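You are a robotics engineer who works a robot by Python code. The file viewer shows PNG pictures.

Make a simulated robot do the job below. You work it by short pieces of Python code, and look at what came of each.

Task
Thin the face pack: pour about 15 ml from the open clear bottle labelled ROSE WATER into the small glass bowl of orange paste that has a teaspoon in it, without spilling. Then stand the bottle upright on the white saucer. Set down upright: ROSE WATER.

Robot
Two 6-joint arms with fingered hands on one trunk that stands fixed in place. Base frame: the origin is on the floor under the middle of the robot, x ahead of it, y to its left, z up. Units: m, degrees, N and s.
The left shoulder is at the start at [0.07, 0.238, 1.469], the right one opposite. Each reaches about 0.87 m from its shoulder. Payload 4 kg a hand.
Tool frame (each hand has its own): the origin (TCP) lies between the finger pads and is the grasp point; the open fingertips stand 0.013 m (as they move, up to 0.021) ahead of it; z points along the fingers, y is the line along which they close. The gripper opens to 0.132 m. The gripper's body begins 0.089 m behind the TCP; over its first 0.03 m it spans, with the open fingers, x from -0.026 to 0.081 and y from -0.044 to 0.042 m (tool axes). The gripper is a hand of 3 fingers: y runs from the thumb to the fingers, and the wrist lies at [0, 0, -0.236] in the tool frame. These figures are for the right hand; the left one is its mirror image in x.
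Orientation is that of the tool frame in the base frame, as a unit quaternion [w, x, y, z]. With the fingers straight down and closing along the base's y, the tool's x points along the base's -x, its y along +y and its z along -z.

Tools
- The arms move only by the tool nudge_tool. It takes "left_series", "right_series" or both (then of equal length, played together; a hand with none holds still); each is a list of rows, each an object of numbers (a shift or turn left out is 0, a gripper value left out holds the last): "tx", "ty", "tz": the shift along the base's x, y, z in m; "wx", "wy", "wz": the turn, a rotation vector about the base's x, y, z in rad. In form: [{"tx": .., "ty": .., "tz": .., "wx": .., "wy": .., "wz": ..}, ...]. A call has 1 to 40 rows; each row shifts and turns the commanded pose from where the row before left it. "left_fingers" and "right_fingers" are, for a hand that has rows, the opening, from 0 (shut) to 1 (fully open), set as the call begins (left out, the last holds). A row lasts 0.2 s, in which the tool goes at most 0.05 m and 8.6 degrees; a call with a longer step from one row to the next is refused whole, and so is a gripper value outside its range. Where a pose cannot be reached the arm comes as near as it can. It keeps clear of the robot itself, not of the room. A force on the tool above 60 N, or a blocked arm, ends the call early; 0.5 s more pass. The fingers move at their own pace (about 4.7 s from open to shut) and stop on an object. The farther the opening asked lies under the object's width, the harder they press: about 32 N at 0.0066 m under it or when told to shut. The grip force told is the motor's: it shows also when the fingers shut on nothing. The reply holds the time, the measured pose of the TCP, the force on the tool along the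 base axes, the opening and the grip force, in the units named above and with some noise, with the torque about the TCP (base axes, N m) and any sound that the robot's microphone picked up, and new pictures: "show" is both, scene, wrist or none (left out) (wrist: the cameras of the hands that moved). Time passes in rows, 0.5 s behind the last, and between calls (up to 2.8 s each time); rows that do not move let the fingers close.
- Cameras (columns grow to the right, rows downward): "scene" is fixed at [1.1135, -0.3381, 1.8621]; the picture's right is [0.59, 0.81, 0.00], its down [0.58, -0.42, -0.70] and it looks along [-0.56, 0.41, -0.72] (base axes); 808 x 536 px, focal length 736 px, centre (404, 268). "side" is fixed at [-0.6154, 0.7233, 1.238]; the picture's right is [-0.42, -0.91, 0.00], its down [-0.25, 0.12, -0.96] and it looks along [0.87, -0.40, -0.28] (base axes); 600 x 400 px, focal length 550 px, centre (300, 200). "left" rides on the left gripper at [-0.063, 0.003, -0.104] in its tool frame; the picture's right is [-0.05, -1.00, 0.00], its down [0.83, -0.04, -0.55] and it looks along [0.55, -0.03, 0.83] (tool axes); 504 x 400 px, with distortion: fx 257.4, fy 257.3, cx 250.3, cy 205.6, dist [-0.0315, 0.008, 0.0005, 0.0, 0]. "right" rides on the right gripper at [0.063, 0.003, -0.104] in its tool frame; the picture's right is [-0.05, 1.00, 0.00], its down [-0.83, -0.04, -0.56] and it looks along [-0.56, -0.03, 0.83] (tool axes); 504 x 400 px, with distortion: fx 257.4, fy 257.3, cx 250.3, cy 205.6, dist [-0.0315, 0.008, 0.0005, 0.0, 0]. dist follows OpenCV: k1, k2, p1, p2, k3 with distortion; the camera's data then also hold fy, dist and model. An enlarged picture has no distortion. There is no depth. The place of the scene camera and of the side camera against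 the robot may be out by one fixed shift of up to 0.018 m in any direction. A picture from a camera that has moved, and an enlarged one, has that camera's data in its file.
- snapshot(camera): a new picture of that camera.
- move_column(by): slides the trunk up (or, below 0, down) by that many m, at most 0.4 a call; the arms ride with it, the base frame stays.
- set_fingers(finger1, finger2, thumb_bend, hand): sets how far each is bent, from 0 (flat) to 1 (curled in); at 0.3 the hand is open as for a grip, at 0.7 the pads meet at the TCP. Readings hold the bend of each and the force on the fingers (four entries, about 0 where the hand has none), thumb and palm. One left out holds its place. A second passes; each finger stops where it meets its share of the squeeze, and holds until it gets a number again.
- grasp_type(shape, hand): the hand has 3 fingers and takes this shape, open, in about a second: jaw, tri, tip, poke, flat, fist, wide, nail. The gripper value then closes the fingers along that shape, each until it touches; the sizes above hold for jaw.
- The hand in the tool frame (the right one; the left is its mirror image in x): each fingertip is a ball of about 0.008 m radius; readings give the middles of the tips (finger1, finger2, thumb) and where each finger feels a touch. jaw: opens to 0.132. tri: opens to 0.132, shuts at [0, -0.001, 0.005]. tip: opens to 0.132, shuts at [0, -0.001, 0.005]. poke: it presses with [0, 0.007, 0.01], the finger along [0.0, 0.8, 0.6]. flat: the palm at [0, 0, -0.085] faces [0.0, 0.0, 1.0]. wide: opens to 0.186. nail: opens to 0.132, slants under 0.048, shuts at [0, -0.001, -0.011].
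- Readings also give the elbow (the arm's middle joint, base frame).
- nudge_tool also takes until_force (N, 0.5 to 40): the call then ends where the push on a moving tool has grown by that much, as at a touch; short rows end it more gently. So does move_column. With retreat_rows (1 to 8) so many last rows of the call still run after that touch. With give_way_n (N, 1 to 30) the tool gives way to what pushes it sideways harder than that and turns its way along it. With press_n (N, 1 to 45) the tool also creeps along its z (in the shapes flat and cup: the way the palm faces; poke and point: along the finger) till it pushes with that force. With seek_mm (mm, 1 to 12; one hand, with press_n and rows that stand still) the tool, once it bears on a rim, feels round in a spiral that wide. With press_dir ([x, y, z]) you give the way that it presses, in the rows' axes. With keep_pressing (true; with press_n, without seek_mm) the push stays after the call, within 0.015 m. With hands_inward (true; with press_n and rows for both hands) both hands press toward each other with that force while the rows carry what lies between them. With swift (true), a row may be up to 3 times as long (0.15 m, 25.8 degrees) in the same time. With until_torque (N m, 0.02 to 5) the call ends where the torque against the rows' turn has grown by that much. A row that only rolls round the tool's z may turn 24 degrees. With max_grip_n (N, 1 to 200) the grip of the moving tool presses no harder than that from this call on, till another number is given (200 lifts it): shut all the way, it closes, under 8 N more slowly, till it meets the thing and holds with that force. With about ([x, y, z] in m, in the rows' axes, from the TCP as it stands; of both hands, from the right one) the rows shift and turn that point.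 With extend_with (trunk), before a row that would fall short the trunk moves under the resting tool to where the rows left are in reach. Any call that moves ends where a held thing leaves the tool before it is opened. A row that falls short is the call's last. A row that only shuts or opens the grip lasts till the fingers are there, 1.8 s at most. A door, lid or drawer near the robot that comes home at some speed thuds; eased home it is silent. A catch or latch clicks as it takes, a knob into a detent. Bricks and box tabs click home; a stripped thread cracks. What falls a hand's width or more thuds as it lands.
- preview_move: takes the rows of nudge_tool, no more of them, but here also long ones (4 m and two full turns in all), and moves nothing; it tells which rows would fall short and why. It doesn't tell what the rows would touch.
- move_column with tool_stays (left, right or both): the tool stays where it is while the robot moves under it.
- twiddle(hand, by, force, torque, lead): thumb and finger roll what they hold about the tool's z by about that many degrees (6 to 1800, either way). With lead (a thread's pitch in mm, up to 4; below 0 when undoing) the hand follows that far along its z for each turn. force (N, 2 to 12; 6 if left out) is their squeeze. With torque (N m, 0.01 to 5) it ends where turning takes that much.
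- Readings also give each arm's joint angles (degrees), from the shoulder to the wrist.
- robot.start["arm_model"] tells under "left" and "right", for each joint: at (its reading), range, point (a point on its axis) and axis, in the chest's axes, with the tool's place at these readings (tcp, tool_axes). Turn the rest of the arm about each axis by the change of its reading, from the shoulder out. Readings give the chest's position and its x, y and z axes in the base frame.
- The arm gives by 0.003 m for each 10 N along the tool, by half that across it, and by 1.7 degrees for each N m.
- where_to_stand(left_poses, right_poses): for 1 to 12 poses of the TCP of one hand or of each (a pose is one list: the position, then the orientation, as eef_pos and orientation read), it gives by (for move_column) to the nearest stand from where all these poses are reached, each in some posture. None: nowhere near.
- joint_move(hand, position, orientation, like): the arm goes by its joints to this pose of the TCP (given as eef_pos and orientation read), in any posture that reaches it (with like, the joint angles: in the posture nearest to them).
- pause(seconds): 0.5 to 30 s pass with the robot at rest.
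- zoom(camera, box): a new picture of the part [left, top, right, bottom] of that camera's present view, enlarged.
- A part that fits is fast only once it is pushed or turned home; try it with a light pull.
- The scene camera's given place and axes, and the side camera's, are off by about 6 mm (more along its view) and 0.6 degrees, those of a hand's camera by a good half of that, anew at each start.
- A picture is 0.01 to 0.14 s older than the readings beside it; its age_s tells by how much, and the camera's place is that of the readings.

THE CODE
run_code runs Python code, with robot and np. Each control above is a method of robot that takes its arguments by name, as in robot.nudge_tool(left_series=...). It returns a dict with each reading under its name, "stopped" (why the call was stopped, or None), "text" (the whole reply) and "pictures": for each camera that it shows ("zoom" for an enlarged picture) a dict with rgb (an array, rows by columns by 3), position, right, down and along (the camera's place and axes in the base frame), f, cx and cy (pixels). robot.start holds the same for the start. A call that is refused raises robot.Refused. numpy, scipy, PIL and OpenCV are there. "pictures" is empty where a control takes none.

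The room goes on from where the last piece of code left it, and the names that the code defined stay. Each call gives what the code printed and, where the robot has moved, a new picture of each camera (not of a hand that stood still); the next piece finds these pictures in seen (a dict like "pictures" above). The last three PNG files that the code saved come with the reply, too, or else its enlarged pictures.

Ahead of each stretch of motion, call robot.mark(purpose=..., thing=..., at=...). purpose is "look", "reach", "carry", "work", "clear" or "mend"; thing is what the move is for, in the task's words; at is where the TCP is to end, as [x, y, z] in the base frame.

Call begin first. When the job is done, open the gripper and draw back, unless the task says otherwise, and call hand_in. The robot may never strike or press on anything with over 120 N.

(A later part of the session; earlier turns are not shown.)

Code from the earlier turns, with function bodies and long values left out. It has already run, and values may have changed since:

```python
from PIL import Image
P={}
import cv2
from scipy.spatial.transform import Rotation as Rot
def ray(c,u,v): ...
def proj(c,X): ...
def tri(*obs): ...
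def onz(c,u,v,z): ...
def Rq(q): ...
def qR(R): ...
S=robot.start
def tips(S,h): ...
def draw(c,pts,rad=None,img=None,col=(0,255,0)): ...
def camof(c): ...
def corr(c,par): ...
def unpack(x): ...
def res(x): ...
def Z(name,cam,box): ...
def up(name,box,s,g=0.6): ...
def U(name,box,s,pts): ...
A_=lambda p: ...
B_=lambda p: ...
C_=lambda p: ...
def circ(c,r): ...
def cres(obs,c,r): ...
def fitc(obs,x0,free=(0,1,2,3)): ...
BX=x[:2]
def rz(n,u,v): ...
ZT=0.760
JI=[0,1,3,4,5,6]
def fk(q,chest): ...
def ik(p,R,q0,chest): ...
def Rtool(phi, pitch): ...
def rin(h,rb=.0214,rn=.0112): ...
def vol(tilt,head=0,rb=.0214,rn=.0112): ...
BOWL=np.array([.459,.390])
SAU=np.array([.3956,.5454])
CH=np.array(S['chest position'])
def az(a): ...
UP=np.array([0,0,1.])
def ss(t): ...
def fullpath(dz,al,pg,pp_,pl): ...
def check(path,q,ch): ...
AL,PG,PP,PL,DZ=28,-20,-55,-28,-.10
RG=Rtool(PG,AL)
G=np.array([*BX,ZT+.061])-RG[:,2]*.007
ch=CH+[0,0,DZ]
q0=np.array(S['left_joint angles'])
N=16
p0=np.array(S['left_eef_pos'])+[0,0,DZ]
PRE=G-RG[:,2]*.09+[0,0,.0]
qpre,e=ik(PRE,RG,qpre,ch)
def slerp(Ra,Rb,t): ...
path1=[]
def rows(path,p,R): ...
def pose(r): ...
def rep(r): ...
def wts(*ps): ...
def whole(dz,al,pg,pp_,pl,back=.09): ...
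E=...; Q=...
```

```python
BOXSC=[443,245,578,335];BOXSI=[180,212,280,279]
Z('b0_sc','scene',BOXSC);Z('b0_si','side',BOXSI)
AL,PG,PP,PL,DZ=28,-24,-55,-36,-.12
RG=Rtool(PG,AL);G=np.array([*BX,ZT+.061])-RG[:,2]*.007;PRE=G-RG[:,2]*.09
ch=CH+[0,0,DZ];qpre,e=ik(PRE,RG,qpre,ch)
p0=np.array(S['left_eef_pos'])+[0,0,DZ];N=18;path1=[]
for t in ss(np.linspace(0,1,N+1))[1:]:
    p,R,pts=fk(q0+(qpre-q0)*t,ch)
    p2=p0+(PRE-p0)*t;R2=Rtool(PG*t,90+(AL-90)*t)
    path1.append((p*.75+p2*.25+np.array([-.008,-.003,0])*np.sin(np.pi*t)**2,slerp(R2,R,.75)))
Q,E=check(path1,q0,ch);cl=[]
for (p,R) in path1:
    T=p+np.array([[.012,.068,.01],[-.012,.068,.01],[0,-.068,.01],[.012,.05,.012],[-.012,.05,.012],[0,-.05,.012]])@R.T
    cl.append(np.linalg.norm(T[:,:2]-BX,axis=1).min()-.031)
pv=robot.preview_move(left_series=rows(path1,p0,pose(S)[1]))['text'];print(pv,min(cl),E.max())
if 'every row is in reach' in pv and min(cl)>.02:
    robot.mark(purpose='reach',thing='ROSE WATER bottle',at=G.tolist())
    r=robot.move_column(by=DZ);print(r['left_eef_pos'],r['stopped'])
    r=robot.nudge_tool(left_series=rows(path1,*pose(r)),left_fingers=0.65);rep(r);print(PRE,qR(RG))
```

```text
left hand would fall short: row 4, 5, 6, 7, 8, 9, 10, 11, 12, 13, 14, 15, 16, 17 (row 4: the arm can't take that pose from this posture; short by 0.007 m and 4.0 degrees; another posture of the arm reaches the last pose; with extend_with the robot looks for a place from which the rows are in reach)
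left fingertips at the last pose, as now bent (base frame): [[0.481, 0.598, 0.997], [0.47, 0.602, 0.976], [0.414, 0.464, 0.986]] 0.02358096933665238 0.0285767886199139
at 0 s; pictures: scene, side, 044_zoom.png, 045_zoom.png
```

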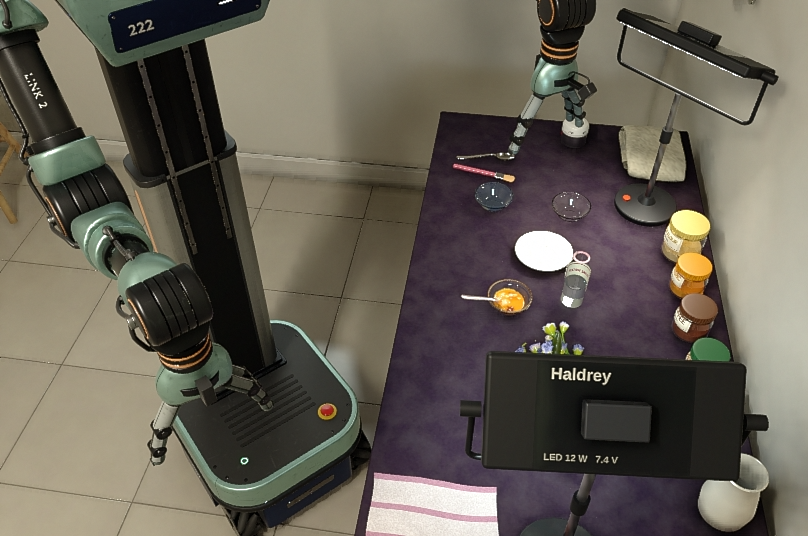

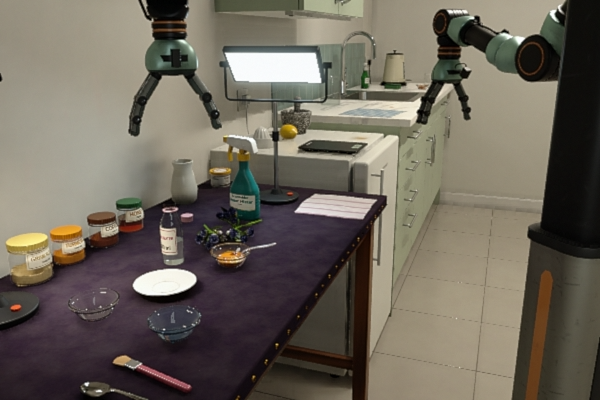

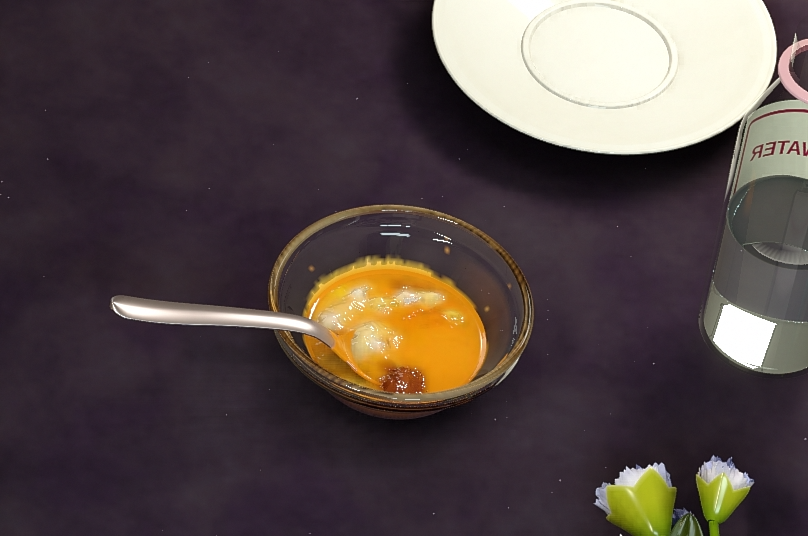

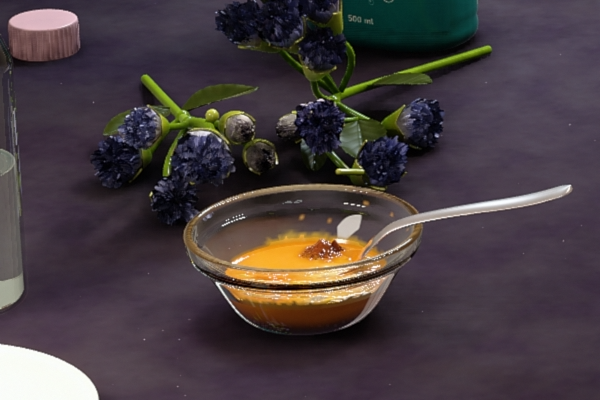

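```python
pm,Rm,_=fk(q0,ch);off=p0-pm;print(off)
best=None
for wgt,pw in((.6,1.0),(.6,1.2),(.75,1.0),(.75,1.2),(1,1)):
    path1=[]
    for t in ss(np.linspace(0,1,N+1))[1:]:
        q=q0+(qpre-q0)*t;q[4:]=(q0+(qpre-q0)*t**pw)[4:]
        p,R,pts=fk(q,ch);tt=t**pw
        R2=slerp(Rtool(PG*tt,90+(AL-90)*tt),R,wgt)
        path1.append((pts[5]+R2@R.T@(p-pts[5])+off*(1-t),R2))
    Q,E=check(path1,q0,ch);cl=[];zl=[]
    for (p,R) in path1:
        T=p+np.array([[.012,.068,.01],[-.012,.068,.01],[0,-.068,.01],[.012,.05,.012],[-.012,.05,.012],[0,-.05,.012]])@R.T
        cl.append(np.linalg.norm(T[:,:2]-BX,axis=1).min()-.031);zl.append(T[:,2].min())
    pv=robot.preview_move(left_series=rows(path1,p0,pose(S)[1]))['text']
    print(wgt,pw,pv[:60],round(min(cl),3),round(min(zl),3),E.max().round(3),Q[:,5].max().round(),np.abs(np.diff(Q,axis=0)).max().round())
    if best is None and 'every row is in reach' in pv and min(cl)>.018 and min(zl)>.83 and Q[:,5].max()<-22: best=path1
if best:
    robot.mark(purpose='reach',thing='ROSE WATER bottle',at=G.tolist())
    r=robot.move_column(by=DZ);print(r['left_eef_pos'],r['stopped'])
    r=robot.nudge_tool(left_series=rows(best,p0,pose(S)[1]),left_fingers=0.65);rep(r);print(PRE,qR(RG))
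```

```text
[ 0.0014  0.0016 -0.0045]
0.6 1.0 every row is in reach
left fingertips at the last pose, as n 0.021 0.85 0.0 -40.0 11.0
0.6 1.2 every row is in reach
left fingertips at the last pose, as n 0.031 0.85 0.0 -40.0 12.0
0.75 1.0 every row is in reach
left fingertips at the last pose, as n 0.013 0.85 0.0 -40.0 11.0
0.75 1.2 every row is in reach
left fingertips at the last pose, as n 0.023 0.85 0.0 -40.0 12.0
1 1 every row is in reach
left fingertips at the last pose, as n 0.009 0.85 0.0 -40.0 10.0
[0.3816, 0.5048, 0.9637] None
t 6.8 stopped None
time_s: 6.8
left_eef_pos: [0.4408, 0.535, 0.8663]
left_orientation: [0.505, 0.18, 0.837, -0.108]
left_ft_force: [0.6, 0.0, 0.7]
left_moment: [-0.01, -0.01, 0.0]
left_finger_gap: 0.0844
left_gripper_force: 0.1
left_shape: jaw
left_bend: [0.44, 0.44, 0.45]
left_finger forces: [0.0, 0.1, 0.1, 0.1, 0.0, 0.0]
left_fingertips: [[-0.0124, 0.0518, 0.0045], [0.0118, 0.0507, 0.0049], [-0.0002, -0.0522, 0.0038]]
left_joint angles: [-24.0, 55.2, 0.0, 68.6, 153.1, -39.0, -22.0]
left_elbow: [0.0192, 0.5023, 1.1695]
left joints allow a turn about the tool's z of: [150.0, -190.0]
trunk travel left (down, up): [-0.794, 0.146]
chest position: [0.0026, 0.0018, 1.3473]
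chest axes: [[1.0, 0.0, -0.0018], [0.0, 1.0, -0.0012], [0.0018, 0.0012, 1.0]]
[0.4436 0.5363 0.8665] [np.float64(0.5037832572598274), np.float64(0.17821510280267094), np.float64(0.8384361386092436), np.float64(-0.10708243699007314)]
at 7 s; pictures: scene, right, left, side
```

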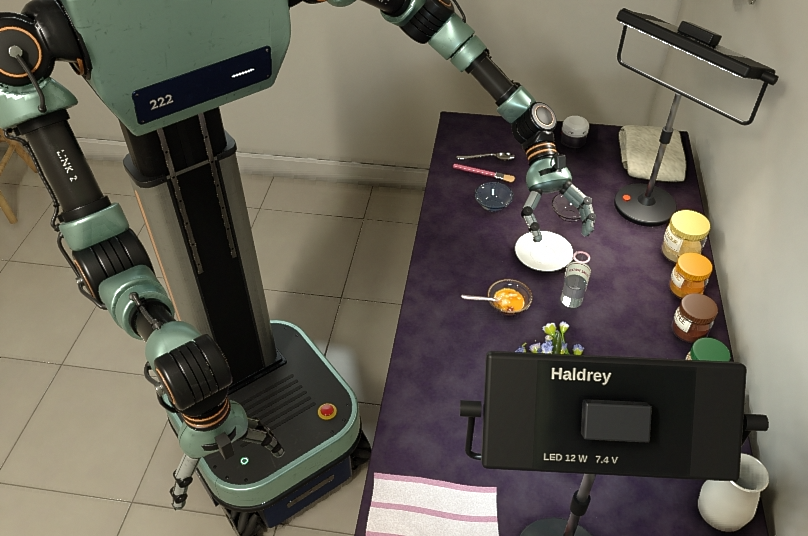

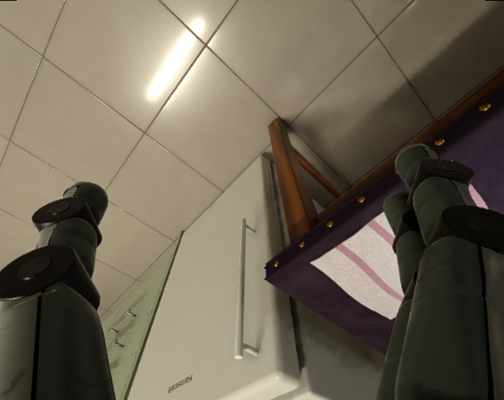

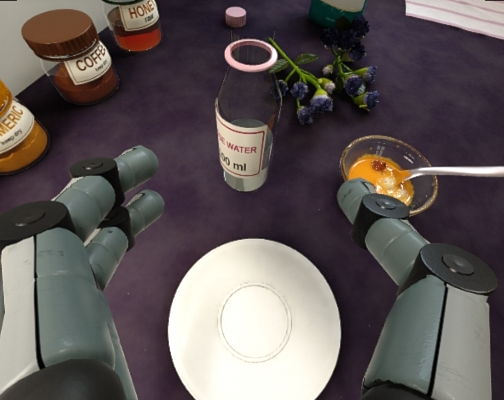

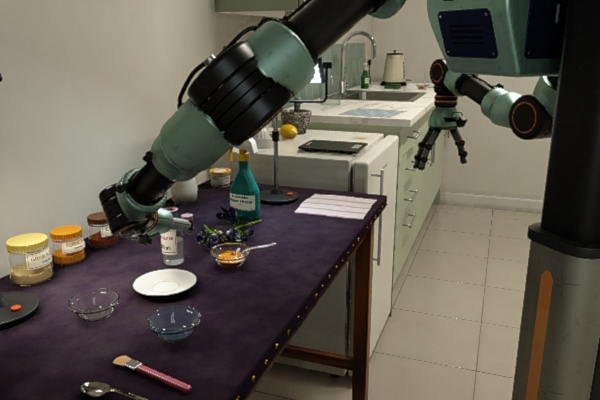

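```python
def poly(c,pts,img,col=(0,255,0)):
    pp=proj(c,pts);cv2.polylines(img,[np.round(pp*16).astype(np.int32)],False,col,1,cv2.LINE_AA,4);return img
def dots(c,pts,img,col=(0,255,0),s=1):
    for u,v in (proj(c,pts)+.5)*s-.5: cv2.circle(img,(int(round(u*16)),int(round(v*16))),16,col,-1,cv2.LINE_AA,4)
    return img
c=Z('h1','left',[140,22,360,197]);p,R=pose(r);print(R.T@(c['position']-p))
img=cv2.resize(c['rgb'],None,fx=3,fy=3,interpolation=cv2.INTER_CUBIC);img=((img/255.)**.7*255).astype(np.uint8)
for z,rr in((.8825,.0159),(.898,.0125),(.8139,.0212),(.7632,.0212),(.852,.0228)): dots(c,circ([*BX,z],rr)[::30],img,s=3)
Image.fromarray(img[:,400:1100]).save('a.png')
c=Z('h2','left',[150,110,504,391]);img=cv2.resize(c['rgb'],None,fx=2,fy=2,interpolation=cv2.INTER_CUBIC)
for cc,rr in(([*SAU,.776],.06),([*SAU,.765],.0273),([*BOWL,.792],.0434)):dots(c,circ(cc,rr)[::30],img,s=2,col=(255,0,0))
Image.fromarray(img).save('b.png')
```

```text
[-0.0648  0.0021 -0.1032]
at 7 s; pictures: a.png, b.png
```

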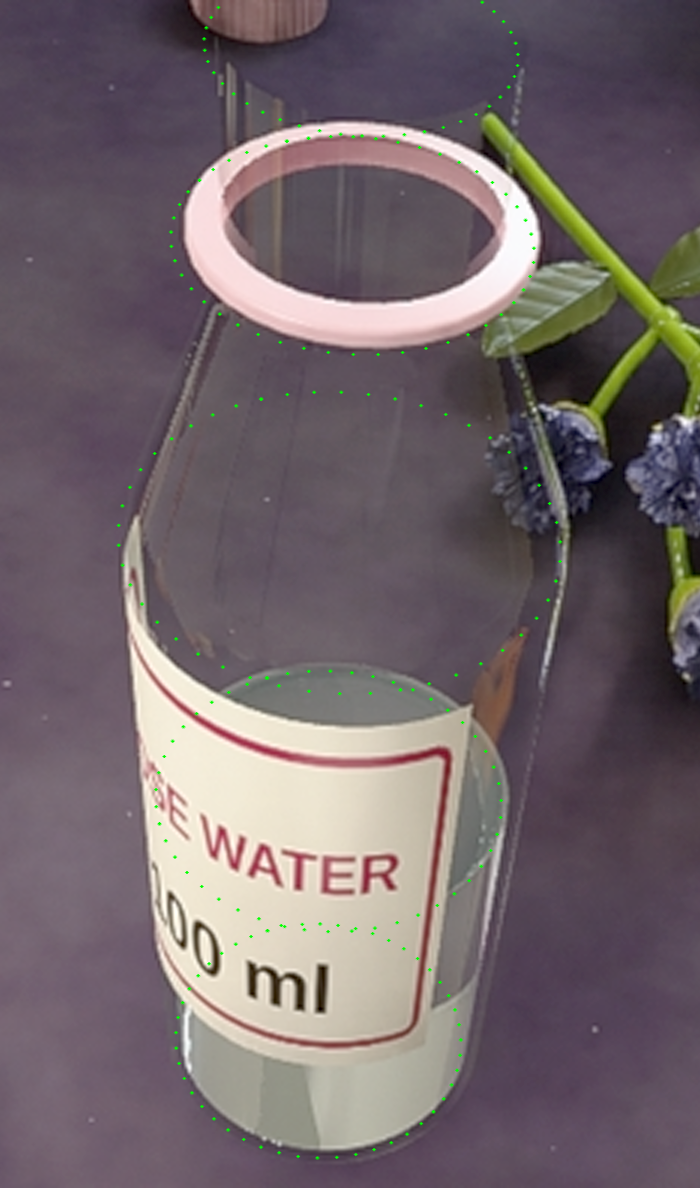

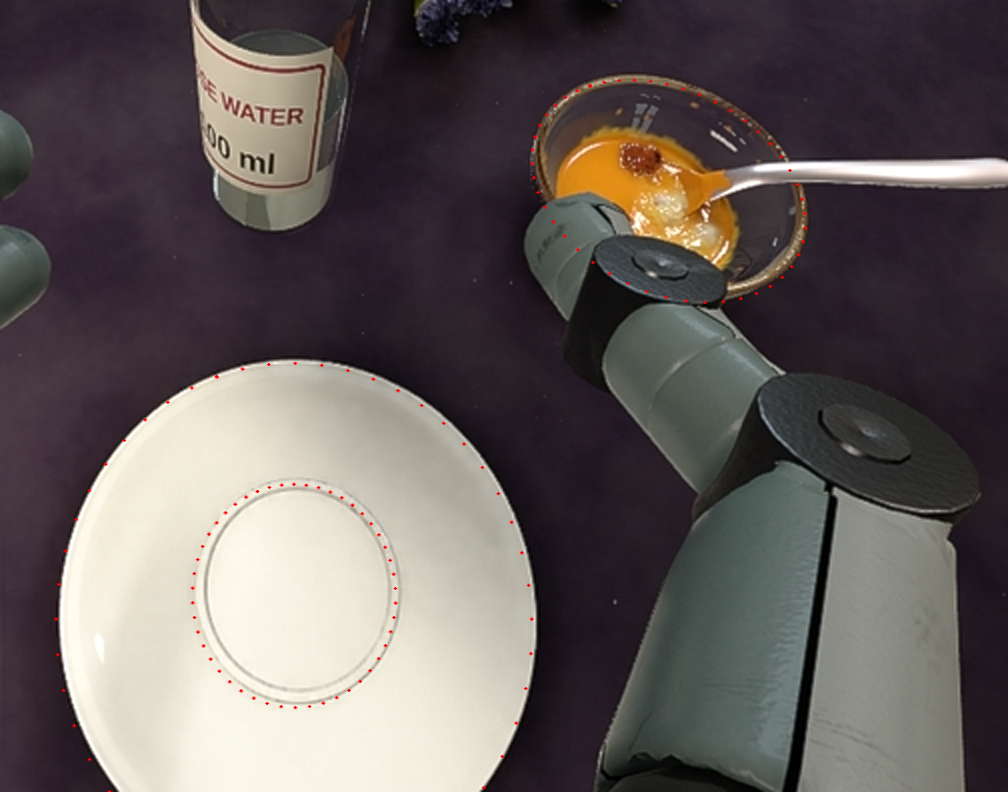

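```python
BX0=BX.copy();BXh=BX+(az(PG)*.0006-az(PG+90)*.0006)[:2]
G=np.array([*BXh,ZT+.062])-RG[:,2]*.001+RG[:,1]*.0004
def line(pa,Ra,pb,Rb,n): return [(pa+(pb-pa)*t,slerp(Ra,Rb,t)) for t in ss(np.linspace(0,1,n+1))[1:]]
robot.mark(purpose='reach',thing='ROSE WATER bottle',at=G.tolist())
p,R=pose(r)
r=robot.nudge_tool(left_series=rows(line(p,R,G,RG,8),p,R),left_fingers=0.5);rep(r);print(G,RG.T@(pose(r)[0]-G))
if r['stopped'] is None and np.linalg.norm(pose(r)[0]-G)<.0035:
    r=robot.nudge_tool(left_series=[{'tx':0}]*3,left_fingers=0.0,max_grip_n=15);rep(r)
```

```text
t 8.7 stopped None
time_s: 8.7
left_eef_pos: [0.5222, 0.5017, 0.8255]
left_orientation: [0.503, 0.176, 0.84, -0.105]
left_ft_force: [-0.2, -0.8, 0.7]
left_moment: [0.03, 0.02, 0.0]
left_finger_gap: 0.0652
left_gripper_force: 0.0
left_shape: jaw
left_bend: [0.5, 0.5, 0.5]
left_finger forces: [0.0, 0.0, 0.0, 0.0, 0.0, 0.1]
left_fingertips: [[-0.0118, 0.0403, 0.0051], [0.0121, 0.0403, 0.0048], [-0.0001, -0.0423, 0.0044]]
left_joint angles: [-0.7, 40.4, 0.0, 53.0, 124.8, -43.6, -12.3]
left_elbow: [0.0974, 0.4417, 1.1053]
left joints allow a turn about the tool's z of: [160.0, -180.0]
trunk travel left (down, up): [-0.794, 0.146]
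chest position: [0.0032, 0.0015, 1.3474]
chest axes: [[1.0, 0.0, -0.0022], [0.0, 1.0, -0.001], [0.0022, 0.001, 1.0]]
[0.5215 0.5014 0.8225] [-0.0029  0.0005 -0.001 ]
t 10.7 stopped None
time_s: 10.7
left_eef_pos: [0.522, 0.5019, 0.8256]
left_orientation: [0.503, 0.176, 0.84, -0.106]
left_ft_force: [0.4, -0.4, -0.9]
left_mean force: [0.16, -0.08, -0.03]
left_moment: [0.03, 0.03, -0.02]
left_finger_gap: 0.039
left_gripper_force: 15.3
left_shape: jaw
left_bend: [0.59, 0.58, 0.58]
left_finger forces: [6.5, 7.4, 0.1, 0.0, 14.0, 0.0]
left_fingertips: [[-0.0124, 0.0262, 0.004], [0.0114, 0.0274, 0.0046], [-0.0003, -0.0279, 0.0042]]
left_touch: [[-0.0102, 0.0203, 0.003], [0.011, 0.0217, 0.0066], [0.0019, -0.0218, 0.0026]]
left_joint angles: [-0.8, 40.4, 0.0, 53.2, 124.7, -43.5, -12.1]
left_elbow: [0.0939, 0.4473, 1.1027]
left joints allow a turn about the tool's z of: [160.0, -180.0]
trunk travel left (down, up): [-0.794, 0.146]
chest position: [0.0031, 0.0016, 1.3473]
chest axes: [[1.0, 0.0, -0.0022], [0.0, 1.0, -0.001], [0.0022, 0.001, 1.0]]
at 11 s; pictures: scene, left, side
```

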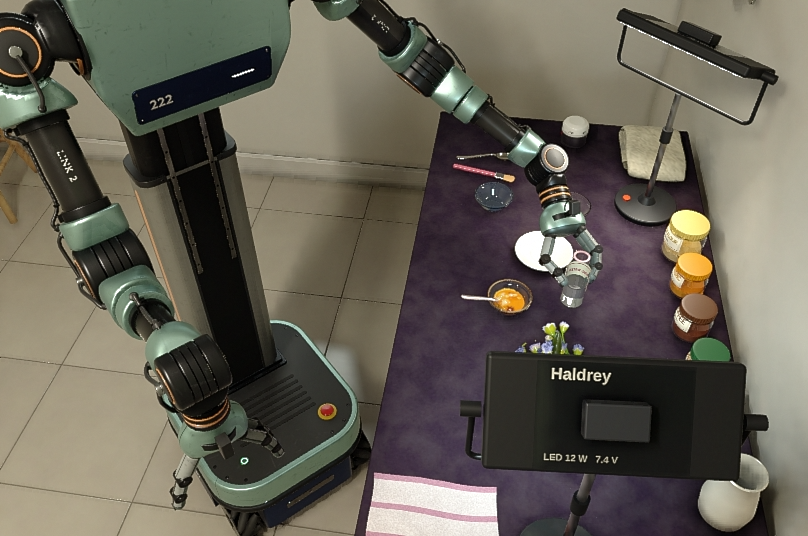

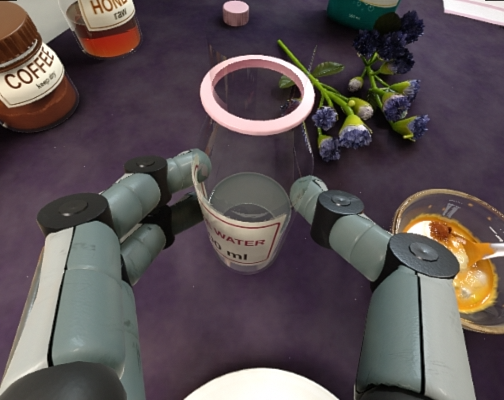

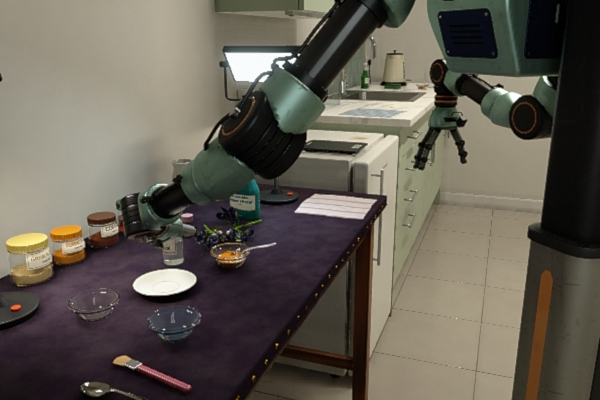

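```python
pG,RGm=pose(r);rG=r
def bcirc(base,ax,h,rr,n=48):
    a=np.cross(ax,[.3,.9,0.1]);a/=np.linalg.norm(a);b=np.cross(ax,a);t=np.linspace(0,2*np.pi,n+1)[:,None]
    return base+ax*h+rr*(np.cos(t)*a+np.sin(t)*b)
RINGS=((.1225,.0159),(.138,.0125),(.0032,.0212),(.092,.0228),(.0281,.0235))
def view(name,base,ax,s=2,g=.7,extra=()):
    c=P[name];img=cv2.resize(c['rgb'],None,fx=s,fy=s,interpolation=cv2.INTER_CUBIC);img=((img/255.)**g*255).astype(np.uint8)
    for h,rr in RINGS+tuple(extra): dots(c,bcirc(base,ax,h,rr),img,s=s)
    return img
base=np.array([*BX,ZT])
Z('g_l','left',[110,35,410,285]);Z('g_sc','scene',[508,230,642,319]);Z('g_si','side',[122,203,222,270])
Image.fromarray(view('g_l',base,UP)).save('a.png');Image.fromarray(view('g_sc',base,UP)[:,400:1300]).save('b.png');Image.fromarray(view('g_si',base,UP)).save('c.png')
```

```text
at 11 s; pictures: a.png, b.png, c.png
```

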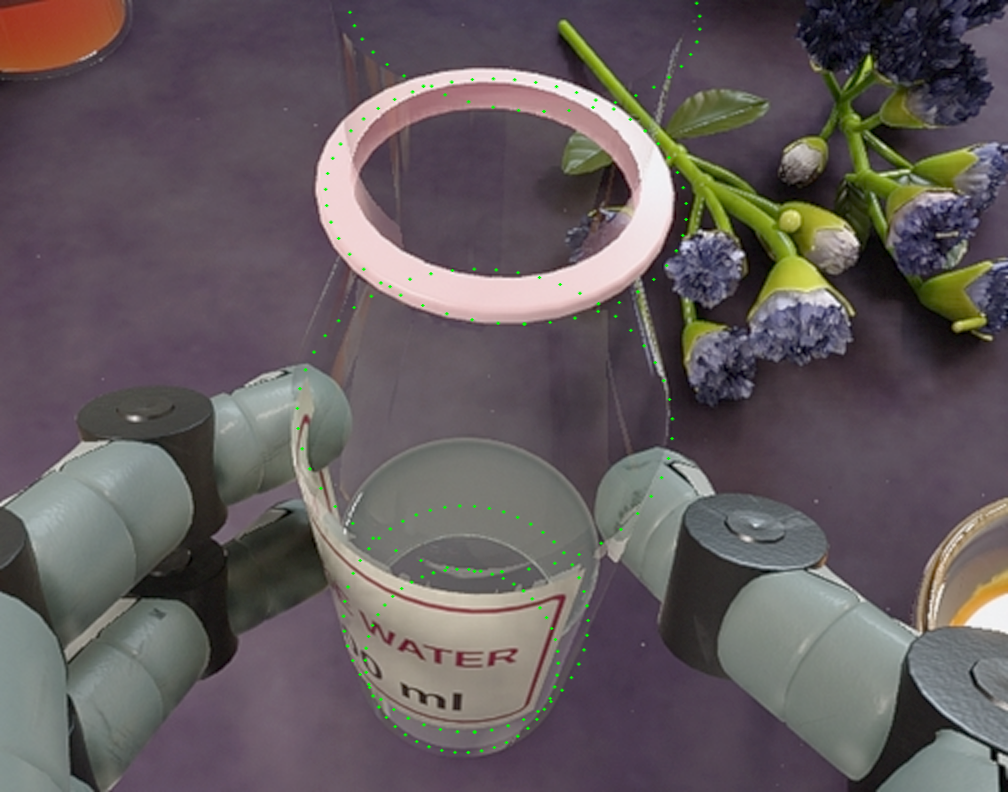

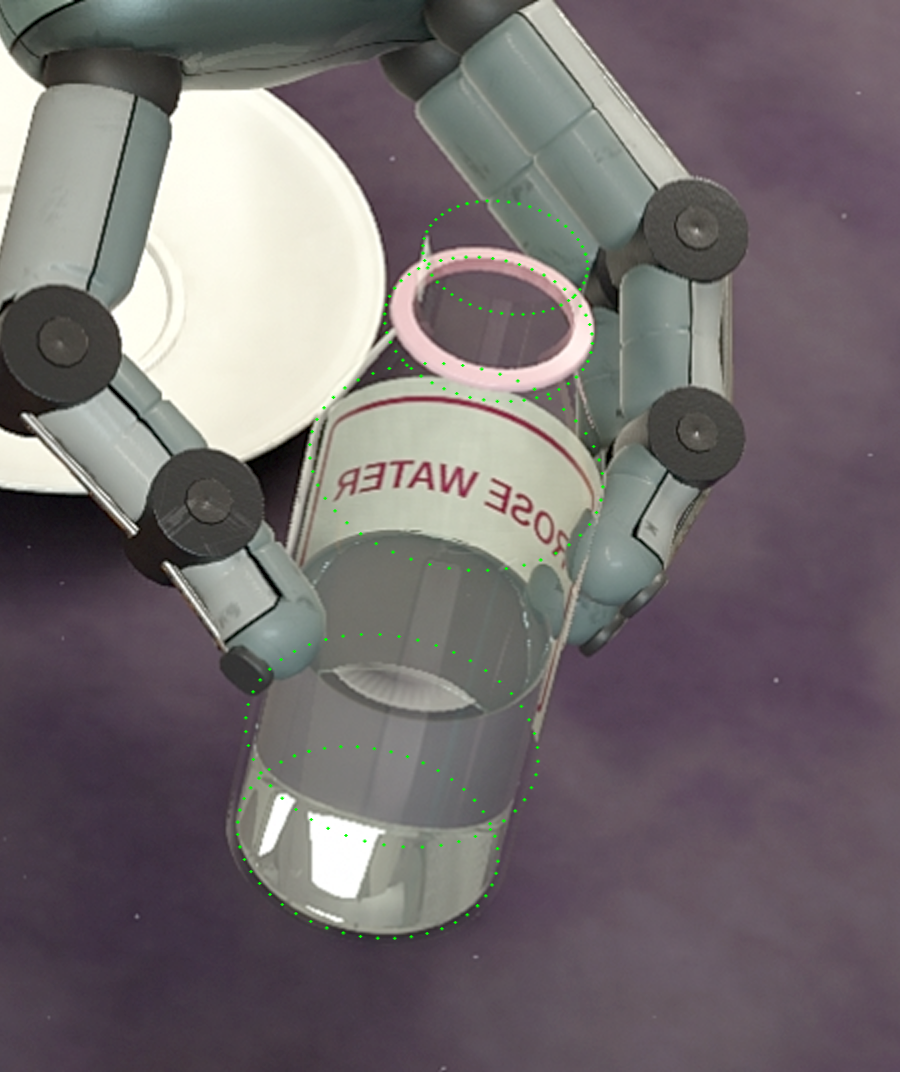

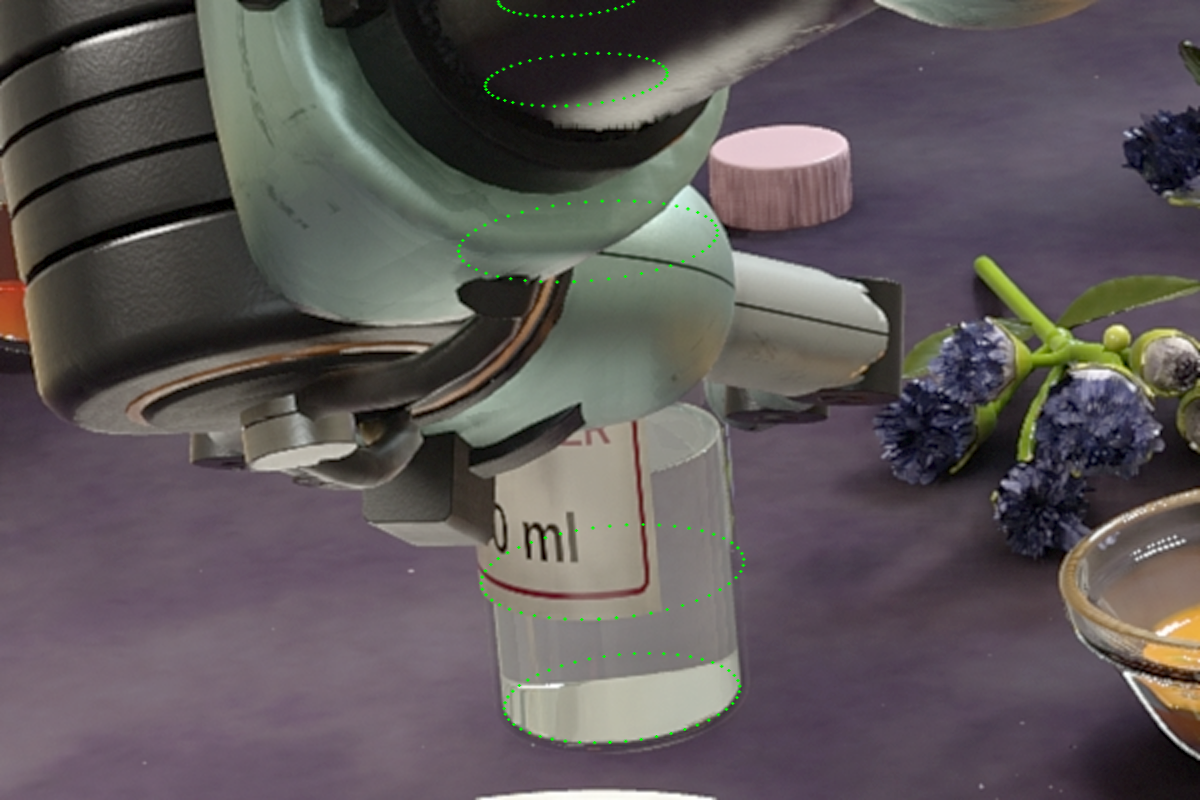

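```python
bT=RGm.T@(base-pG);aT=RGm.T@UP;print(bT,aT)
def Rof(phi,tilt): return (Rot.from_euler('z',phi,degrees=True)*Rot.from_euler('y',tilt,degrees=True)*Rot.from_euler('z',-PG,degrees=True)).as_matrix()@RGm
def bottle(p,R):
    b=p+R@bT;a=R@aT;dn=-UP+a*a[2];dn=dn/max(np.linalg.norm(dn),1e-9)
    return b,a,b+a*.138+dn*.012,np.degrees(np.arccos(np.clip(a[2],-1,1)))
LIP=BOWL-az(PP)[:2]*.007+az(PP+90)[:2]*.004
def pourpose(t):
    tr=np.radians(t);R=Rof(PP,t);lz=max(.819,.791+.138*np.cos(tr)+.0105*np.sin(tr))
    b,a,l,_=bottle(np.zeros(3),R);return np.r_[LIP,lz]-l,R
def clear(p,R):
    b,a,l,t=bottle(p,R);pts=np.vstack([bcirc(b,a,h,np.interp(h,[0,.092,.118,.138],[.023,.023,.0125,.0125]),24) for h in np.linspace(0,.138,24)])
    d=lambda c,rr,z:np.hypot(np.maximum(np.linalg.norm(pts[:,:2]-c,axis=1)-rr,0),np.maximum(pts[:,2]-z,0)).min()
    return np.array([pts[:,2].min()-ZT,d(BOWL,.044,.795),d(SAU,.06,.777),d(np.array([.575,.405]),.03,.805)])
pE,RE=pourpose(77);path=[];n=30
for i in range(1,n+1):
    u=ss((i-3)/(n-3));uh=ss((i-3)/(n-6))
    R=Rof(PG+(PP-PG)*uh,77*u);p=pG+(pE-pG)*uh
    p[2]=pG[2]+.043*ss(i/7)+(pE[2]-pG[2]-.043)*u**3.5
    path.append((p,R))
Q,E=check(path,r['left_joint angles'],ch)
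for (p,R),q in list(zip(path,Q))[1::2]: print(p.round(3),bottle(p,R)[2].round(3),round(bottle(p,R)[3],1),clear(p,R).round(3),q[JI].round())
pv=robot.preview_move(left_series=rows(path,pG,RGm))['text'];print(pv)
if 'every row is in reach' in pv and min(clear(p,R)[1:].min() for p,R in path)>.012:
    robot.mark(purpose='carry',thing='ROSE WATER bottle to the glass bowl of orange paste',at=pE.tolist())
    r=robot.nudge_tool(left_series=rows(path,pG,RGm));rep(r);print(pE,bottle(*pose(r)))
    def look(tag):
        b,a,l,t=bottle(*pose(r))
        Z(tag+'_l','left',[110,35,410,285]);Z(tag+'_sc','scene',BOXSC);Z(tag+'_si','side',[140,200,260,280])
        Image.fromarray(view(tag+'_l',b,a)).save('a.png');Image.fromarray(view(tag+'_sc',b,a)[:900,400:1400]).save('b.png');Image.fromarray(view(tag+'_si',b,a)).save('c.png')
    look('t77')
```

```text
[ 0.0578 -0.0004  0.031 ] [-0.8816 -0.001  -0.4719]
[0.522 0.502 0.834] [0.522 0.501 0.907] 0.0 [0.009 0.061 0.051 0.057] [ -1.  41.  54. 124. -44. -11.]
[0.521 0.502 0.852] [0.533 0.496 0.924] 0.3 [0.026 0.061 0.051 0.057] [ -4.  43.  60. 124. -41.  -7.]
[0.517 0.5   0.866] [0.531 0.493 0.938] 2.6 [0.04  0.058 0.051 0.06 ] [ -7.  47.  65. 121. -40.   0.]
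[0.51  0.497 0.869] [0.528 0.487 0.939] 6.9 [0.041 0.052 0.045 0.066] [ -8.  49.  69. 114. -41.   7.]
[0.5   0.493 0.869] [0.524 0.478 0.936] 12.8 [0.039 0.047 0.038 0.074] [ -9.  51.  72. 104. -44.  16.]
[0.489 0.488 0.868] [0.518 0.468 0.932] 20.0 [0.039 0.045 0.037 0.083] [ -9.  52.  76.  94. -48.  25.]
[0.476 0.483 0.867] [0.511 0.455 0.926] 27.9 [0.039 0.046 0.035 0.091] [ -7.  53.  80.  84. -55.  32.]
[0.463 0.477 0.866] [0.502 0.442 0.917] 36.4 [0.039 0.048 0.027 0.096] [ -5.  52.  83.  73. -64.  37.]
[0.45  0.472 0.862] [0.492 0.429 0.905] 44.9 [0.04  0.049 0.023 0.099] [ -3.  49.  86.  62. -73.  39.]
[0.438 0.467 0.857] [0.481 0.418 0.891] 53.1 [0.04  0.048 0.023 0.101] [ -0.  45.  88.  51. -83.  39.]
[0.428 0.463 0.851] [0.471 0.409 0.876] 60.7 [0.039 0.043 0.022 0.1  ] [  2.  40.  89.  40. -90.  38.]
[0.421 0.46  0.843] [0.463 0.402 0.86 ] 67.3 [0.037 0.035 0.02  0.095] [  4.  35.  88.  30. -96.  35.]
[0.417 0.459 0.836] [0.459 0.399 0.846] 72.4 [0.034 0.027 0.017 0.091] [  5.  30.  87.  21. -99.  33.]
[0.417 0.458 0.83 ] [0.458 0.398 0.836] 75.8 [0.031 0.02  0.014 0.087] [   7.   27.   85.   15. -100.   32.]
[0.417 0.458 0.828] [0.458 0.398 0.832] 77.0 [0.031 0.017 0.014 0.085] [   7.   26.   85.   13. -100.   31.]
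every row is in reach
left fingertips at the last pose, as now bent (base frame): [[0.443, 0.464, 0.819], [0.431, 0.483, 0.826], [0.393, 0.442, 0.823]]
t 17.0 stopped None
time_s: 17.0
left_eef_pos: [0.4153, 0.4568, 0.8278]
left_orientation: [-0.115, 0.458, 0.879, 0.062]
left_ft_force: [0.1, -0.2, -1.6]
left_moment: [-0.04, -0.01, 0.01]
left_finger_gap: 0.039
left_gripper_force: 14.8
left_shape: jaw
left_bend: [0.59, 0.58, 0.58]
left_finger forces: [6.5, 7.0, 0.1, 0.0, 13.9, 0.0]
left_fingertips: [[-0.0124, 0.0262, 0.004], [0.0119, 0.0282, 0.0049], [-0.0003, -0.0279, 0.0042]]
left_touch: [[-0.0117, 0.0211, 0.0029], [0.0103, 0.0214, 0.0058], [0.0005, -0.0223, 0.0033]]
left_joint angles: [6.5, 26.8, 0.0, 86.2, 13.7, -100.8, 31.8]
left_elbow: [0.1317, 0.3845, 1.0687]
left joints allow a turn about the tool's z of: [200.0, -140.0]
trunk travel left (down, up): [-0.794, 0.146]
chest position: [0.0036, 0.0008, 1.3482]
chest axes: [[1.0, 0.0, -0.0025], [0.0, 1.0, -0.0008], [0.0025, 0.0008, 1.0]]
[0.4166 0.4583 0.8277] (array([0.3785, 0.509 , 0.8128]), array([ 0.556 , -0.7994,  0.2274]), array([0.4568, 0.3964, 0.8325]), np.float64(76.85643815450932))
at 18 s; pictures: scene, left, side, a.png, b.png, c.png
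```

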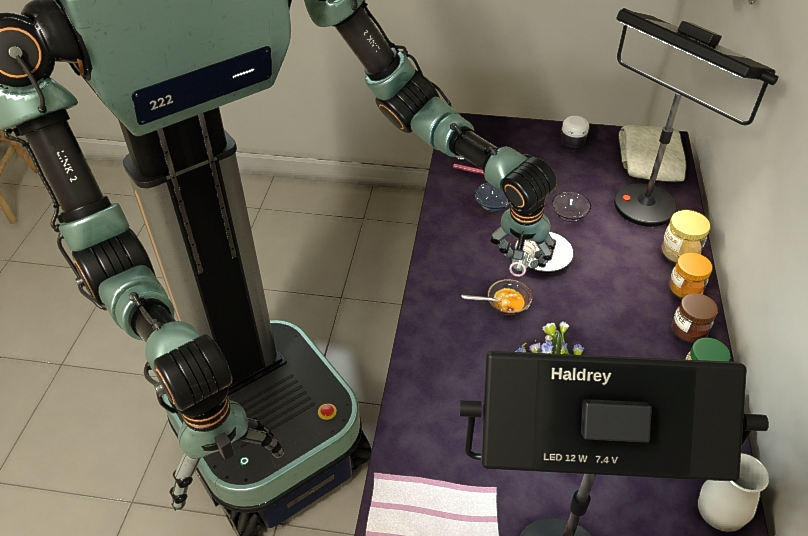

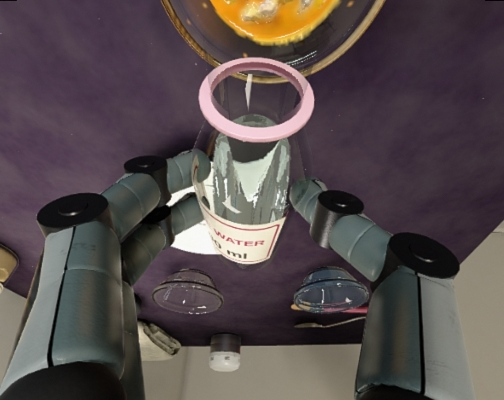

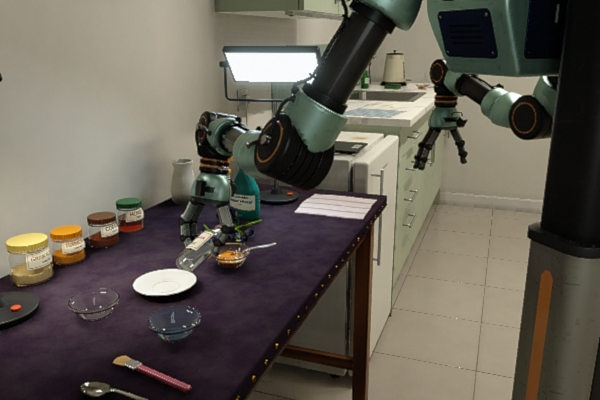

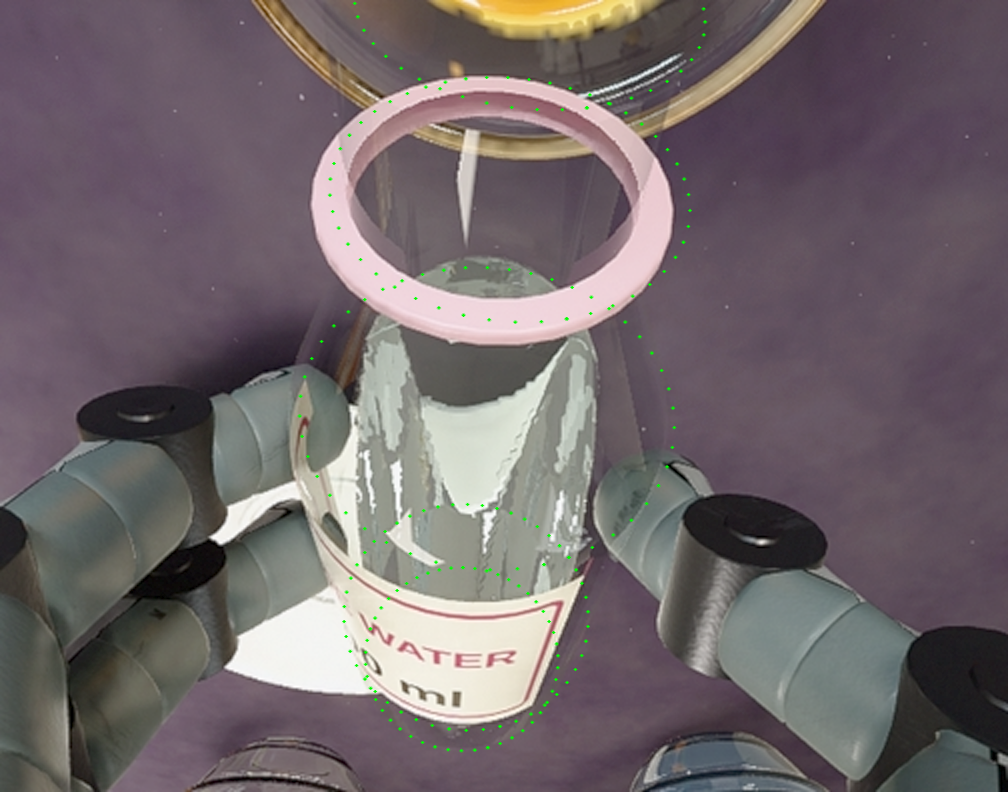

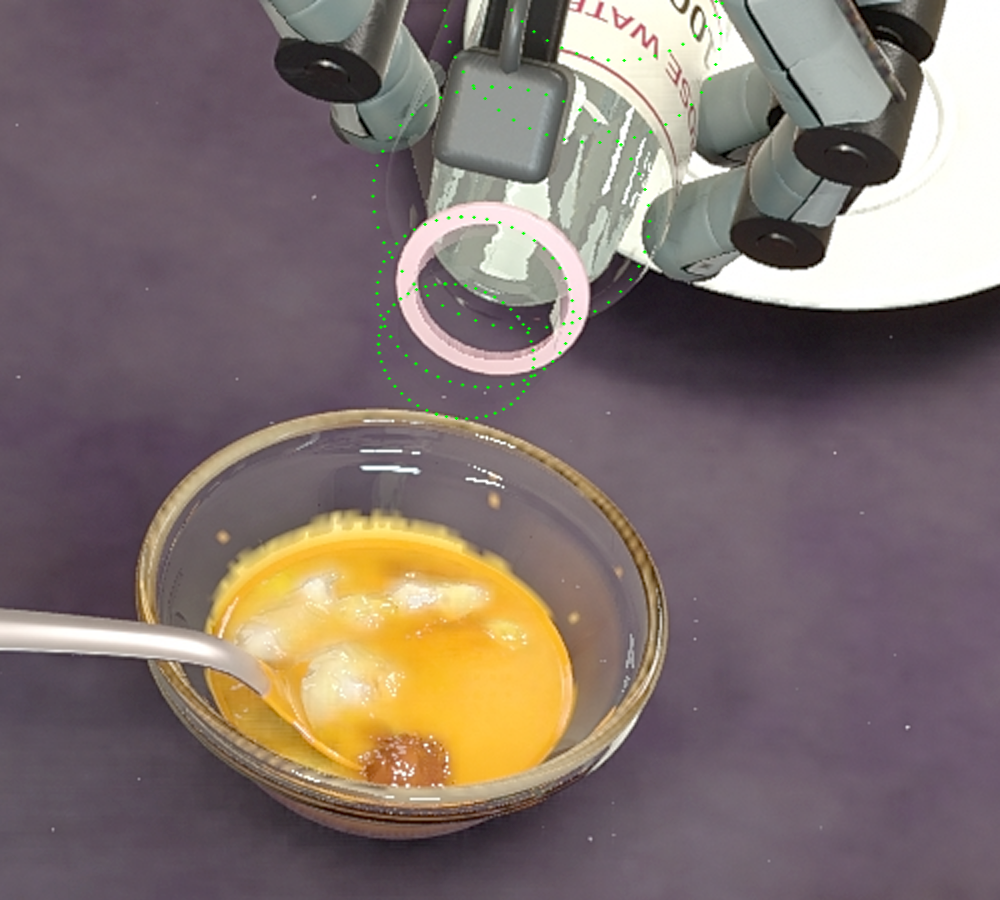

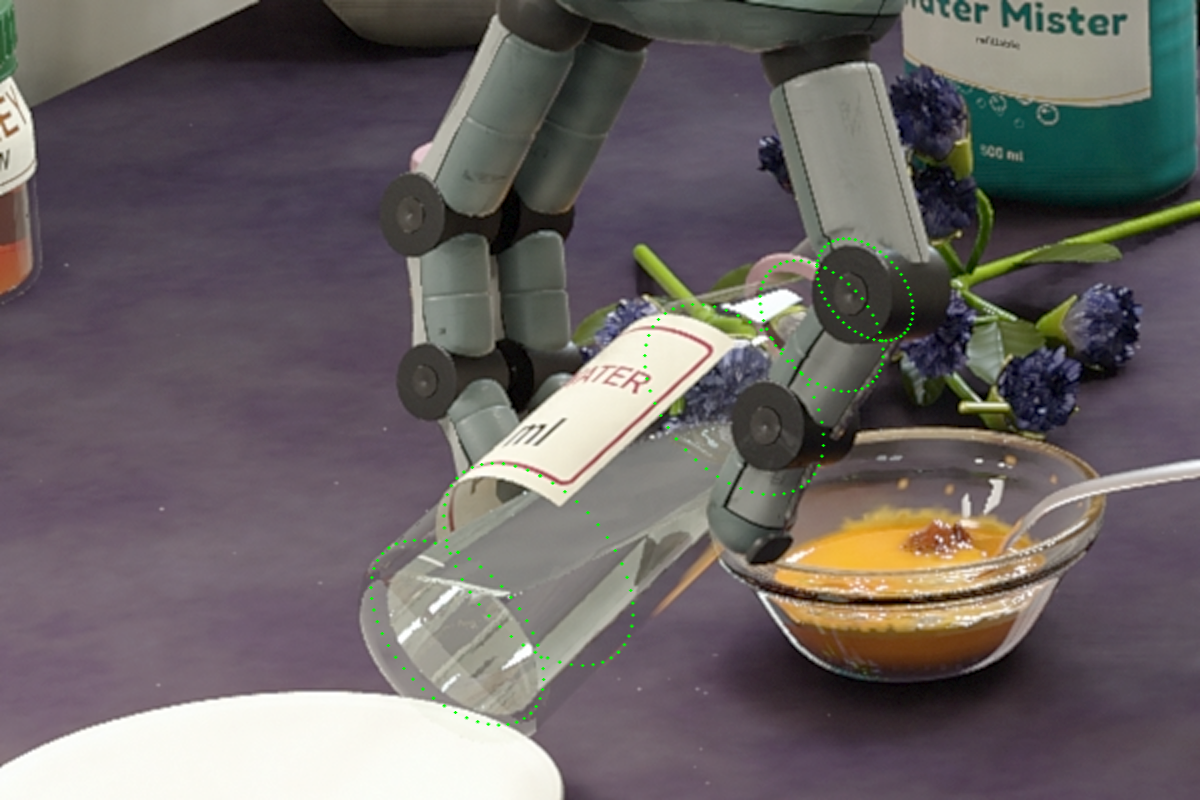

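```python
TC=77.
def tilt(to,n,hold=0,ease=True):
    global TC,r
    u=np.linspace(0,1,n+1)[1:];ts=TC+(to-TC)*(ss(u) if ease else u)
    rw=rows([pourpose(t) for t in ts],*pourpose(TC))+[{'tx':0.}]*hold
    r=robot.nudge_tool(left_series=rw);TC=to
    b,a,l,t=bottle(*pose(r));print('t',r['time_s'],r['stopped'],'cmd',TC,'tilt',round(t,2),'lip',l,'F',r['left_ft_force'],r.get('left_mean force'),[x for x in r['text'].split('\n') if 'sound' in x.lower() or 'hear' in x.lower()])
robot.mark(purpose='work',thing='pour ROSE WATER into the glass bowl of orange paste',at=pourpose(86)[0].tolist())
tilt(82,8)
def look(tag):
    Z(tag+'_l','left',[120,0,400,222]);Z(tag+'_sc','scene',BOXSC);Z(tag+'_si','side',[165,212,265,279])
    Image.fromarray(up(tag+'_l',[0,0,504,396],2,1)).save('a.png');Image.fromarray(up(tag+'_sc',[240,60,570,440],3,1)).save('b.png');Image.fromarray(up(tag+'_si',[0,0,600,400],2,.9)).save('c.png')
look('t82')
```

```text
t 19.2 None cmd 82 tilt 81.36 lip [0.4563 0.3964 0.8213] F [0.1, 0.4, -2.0] None []
at 20 s; pictures: scene, left, side, a.png, b.png, c.png
```

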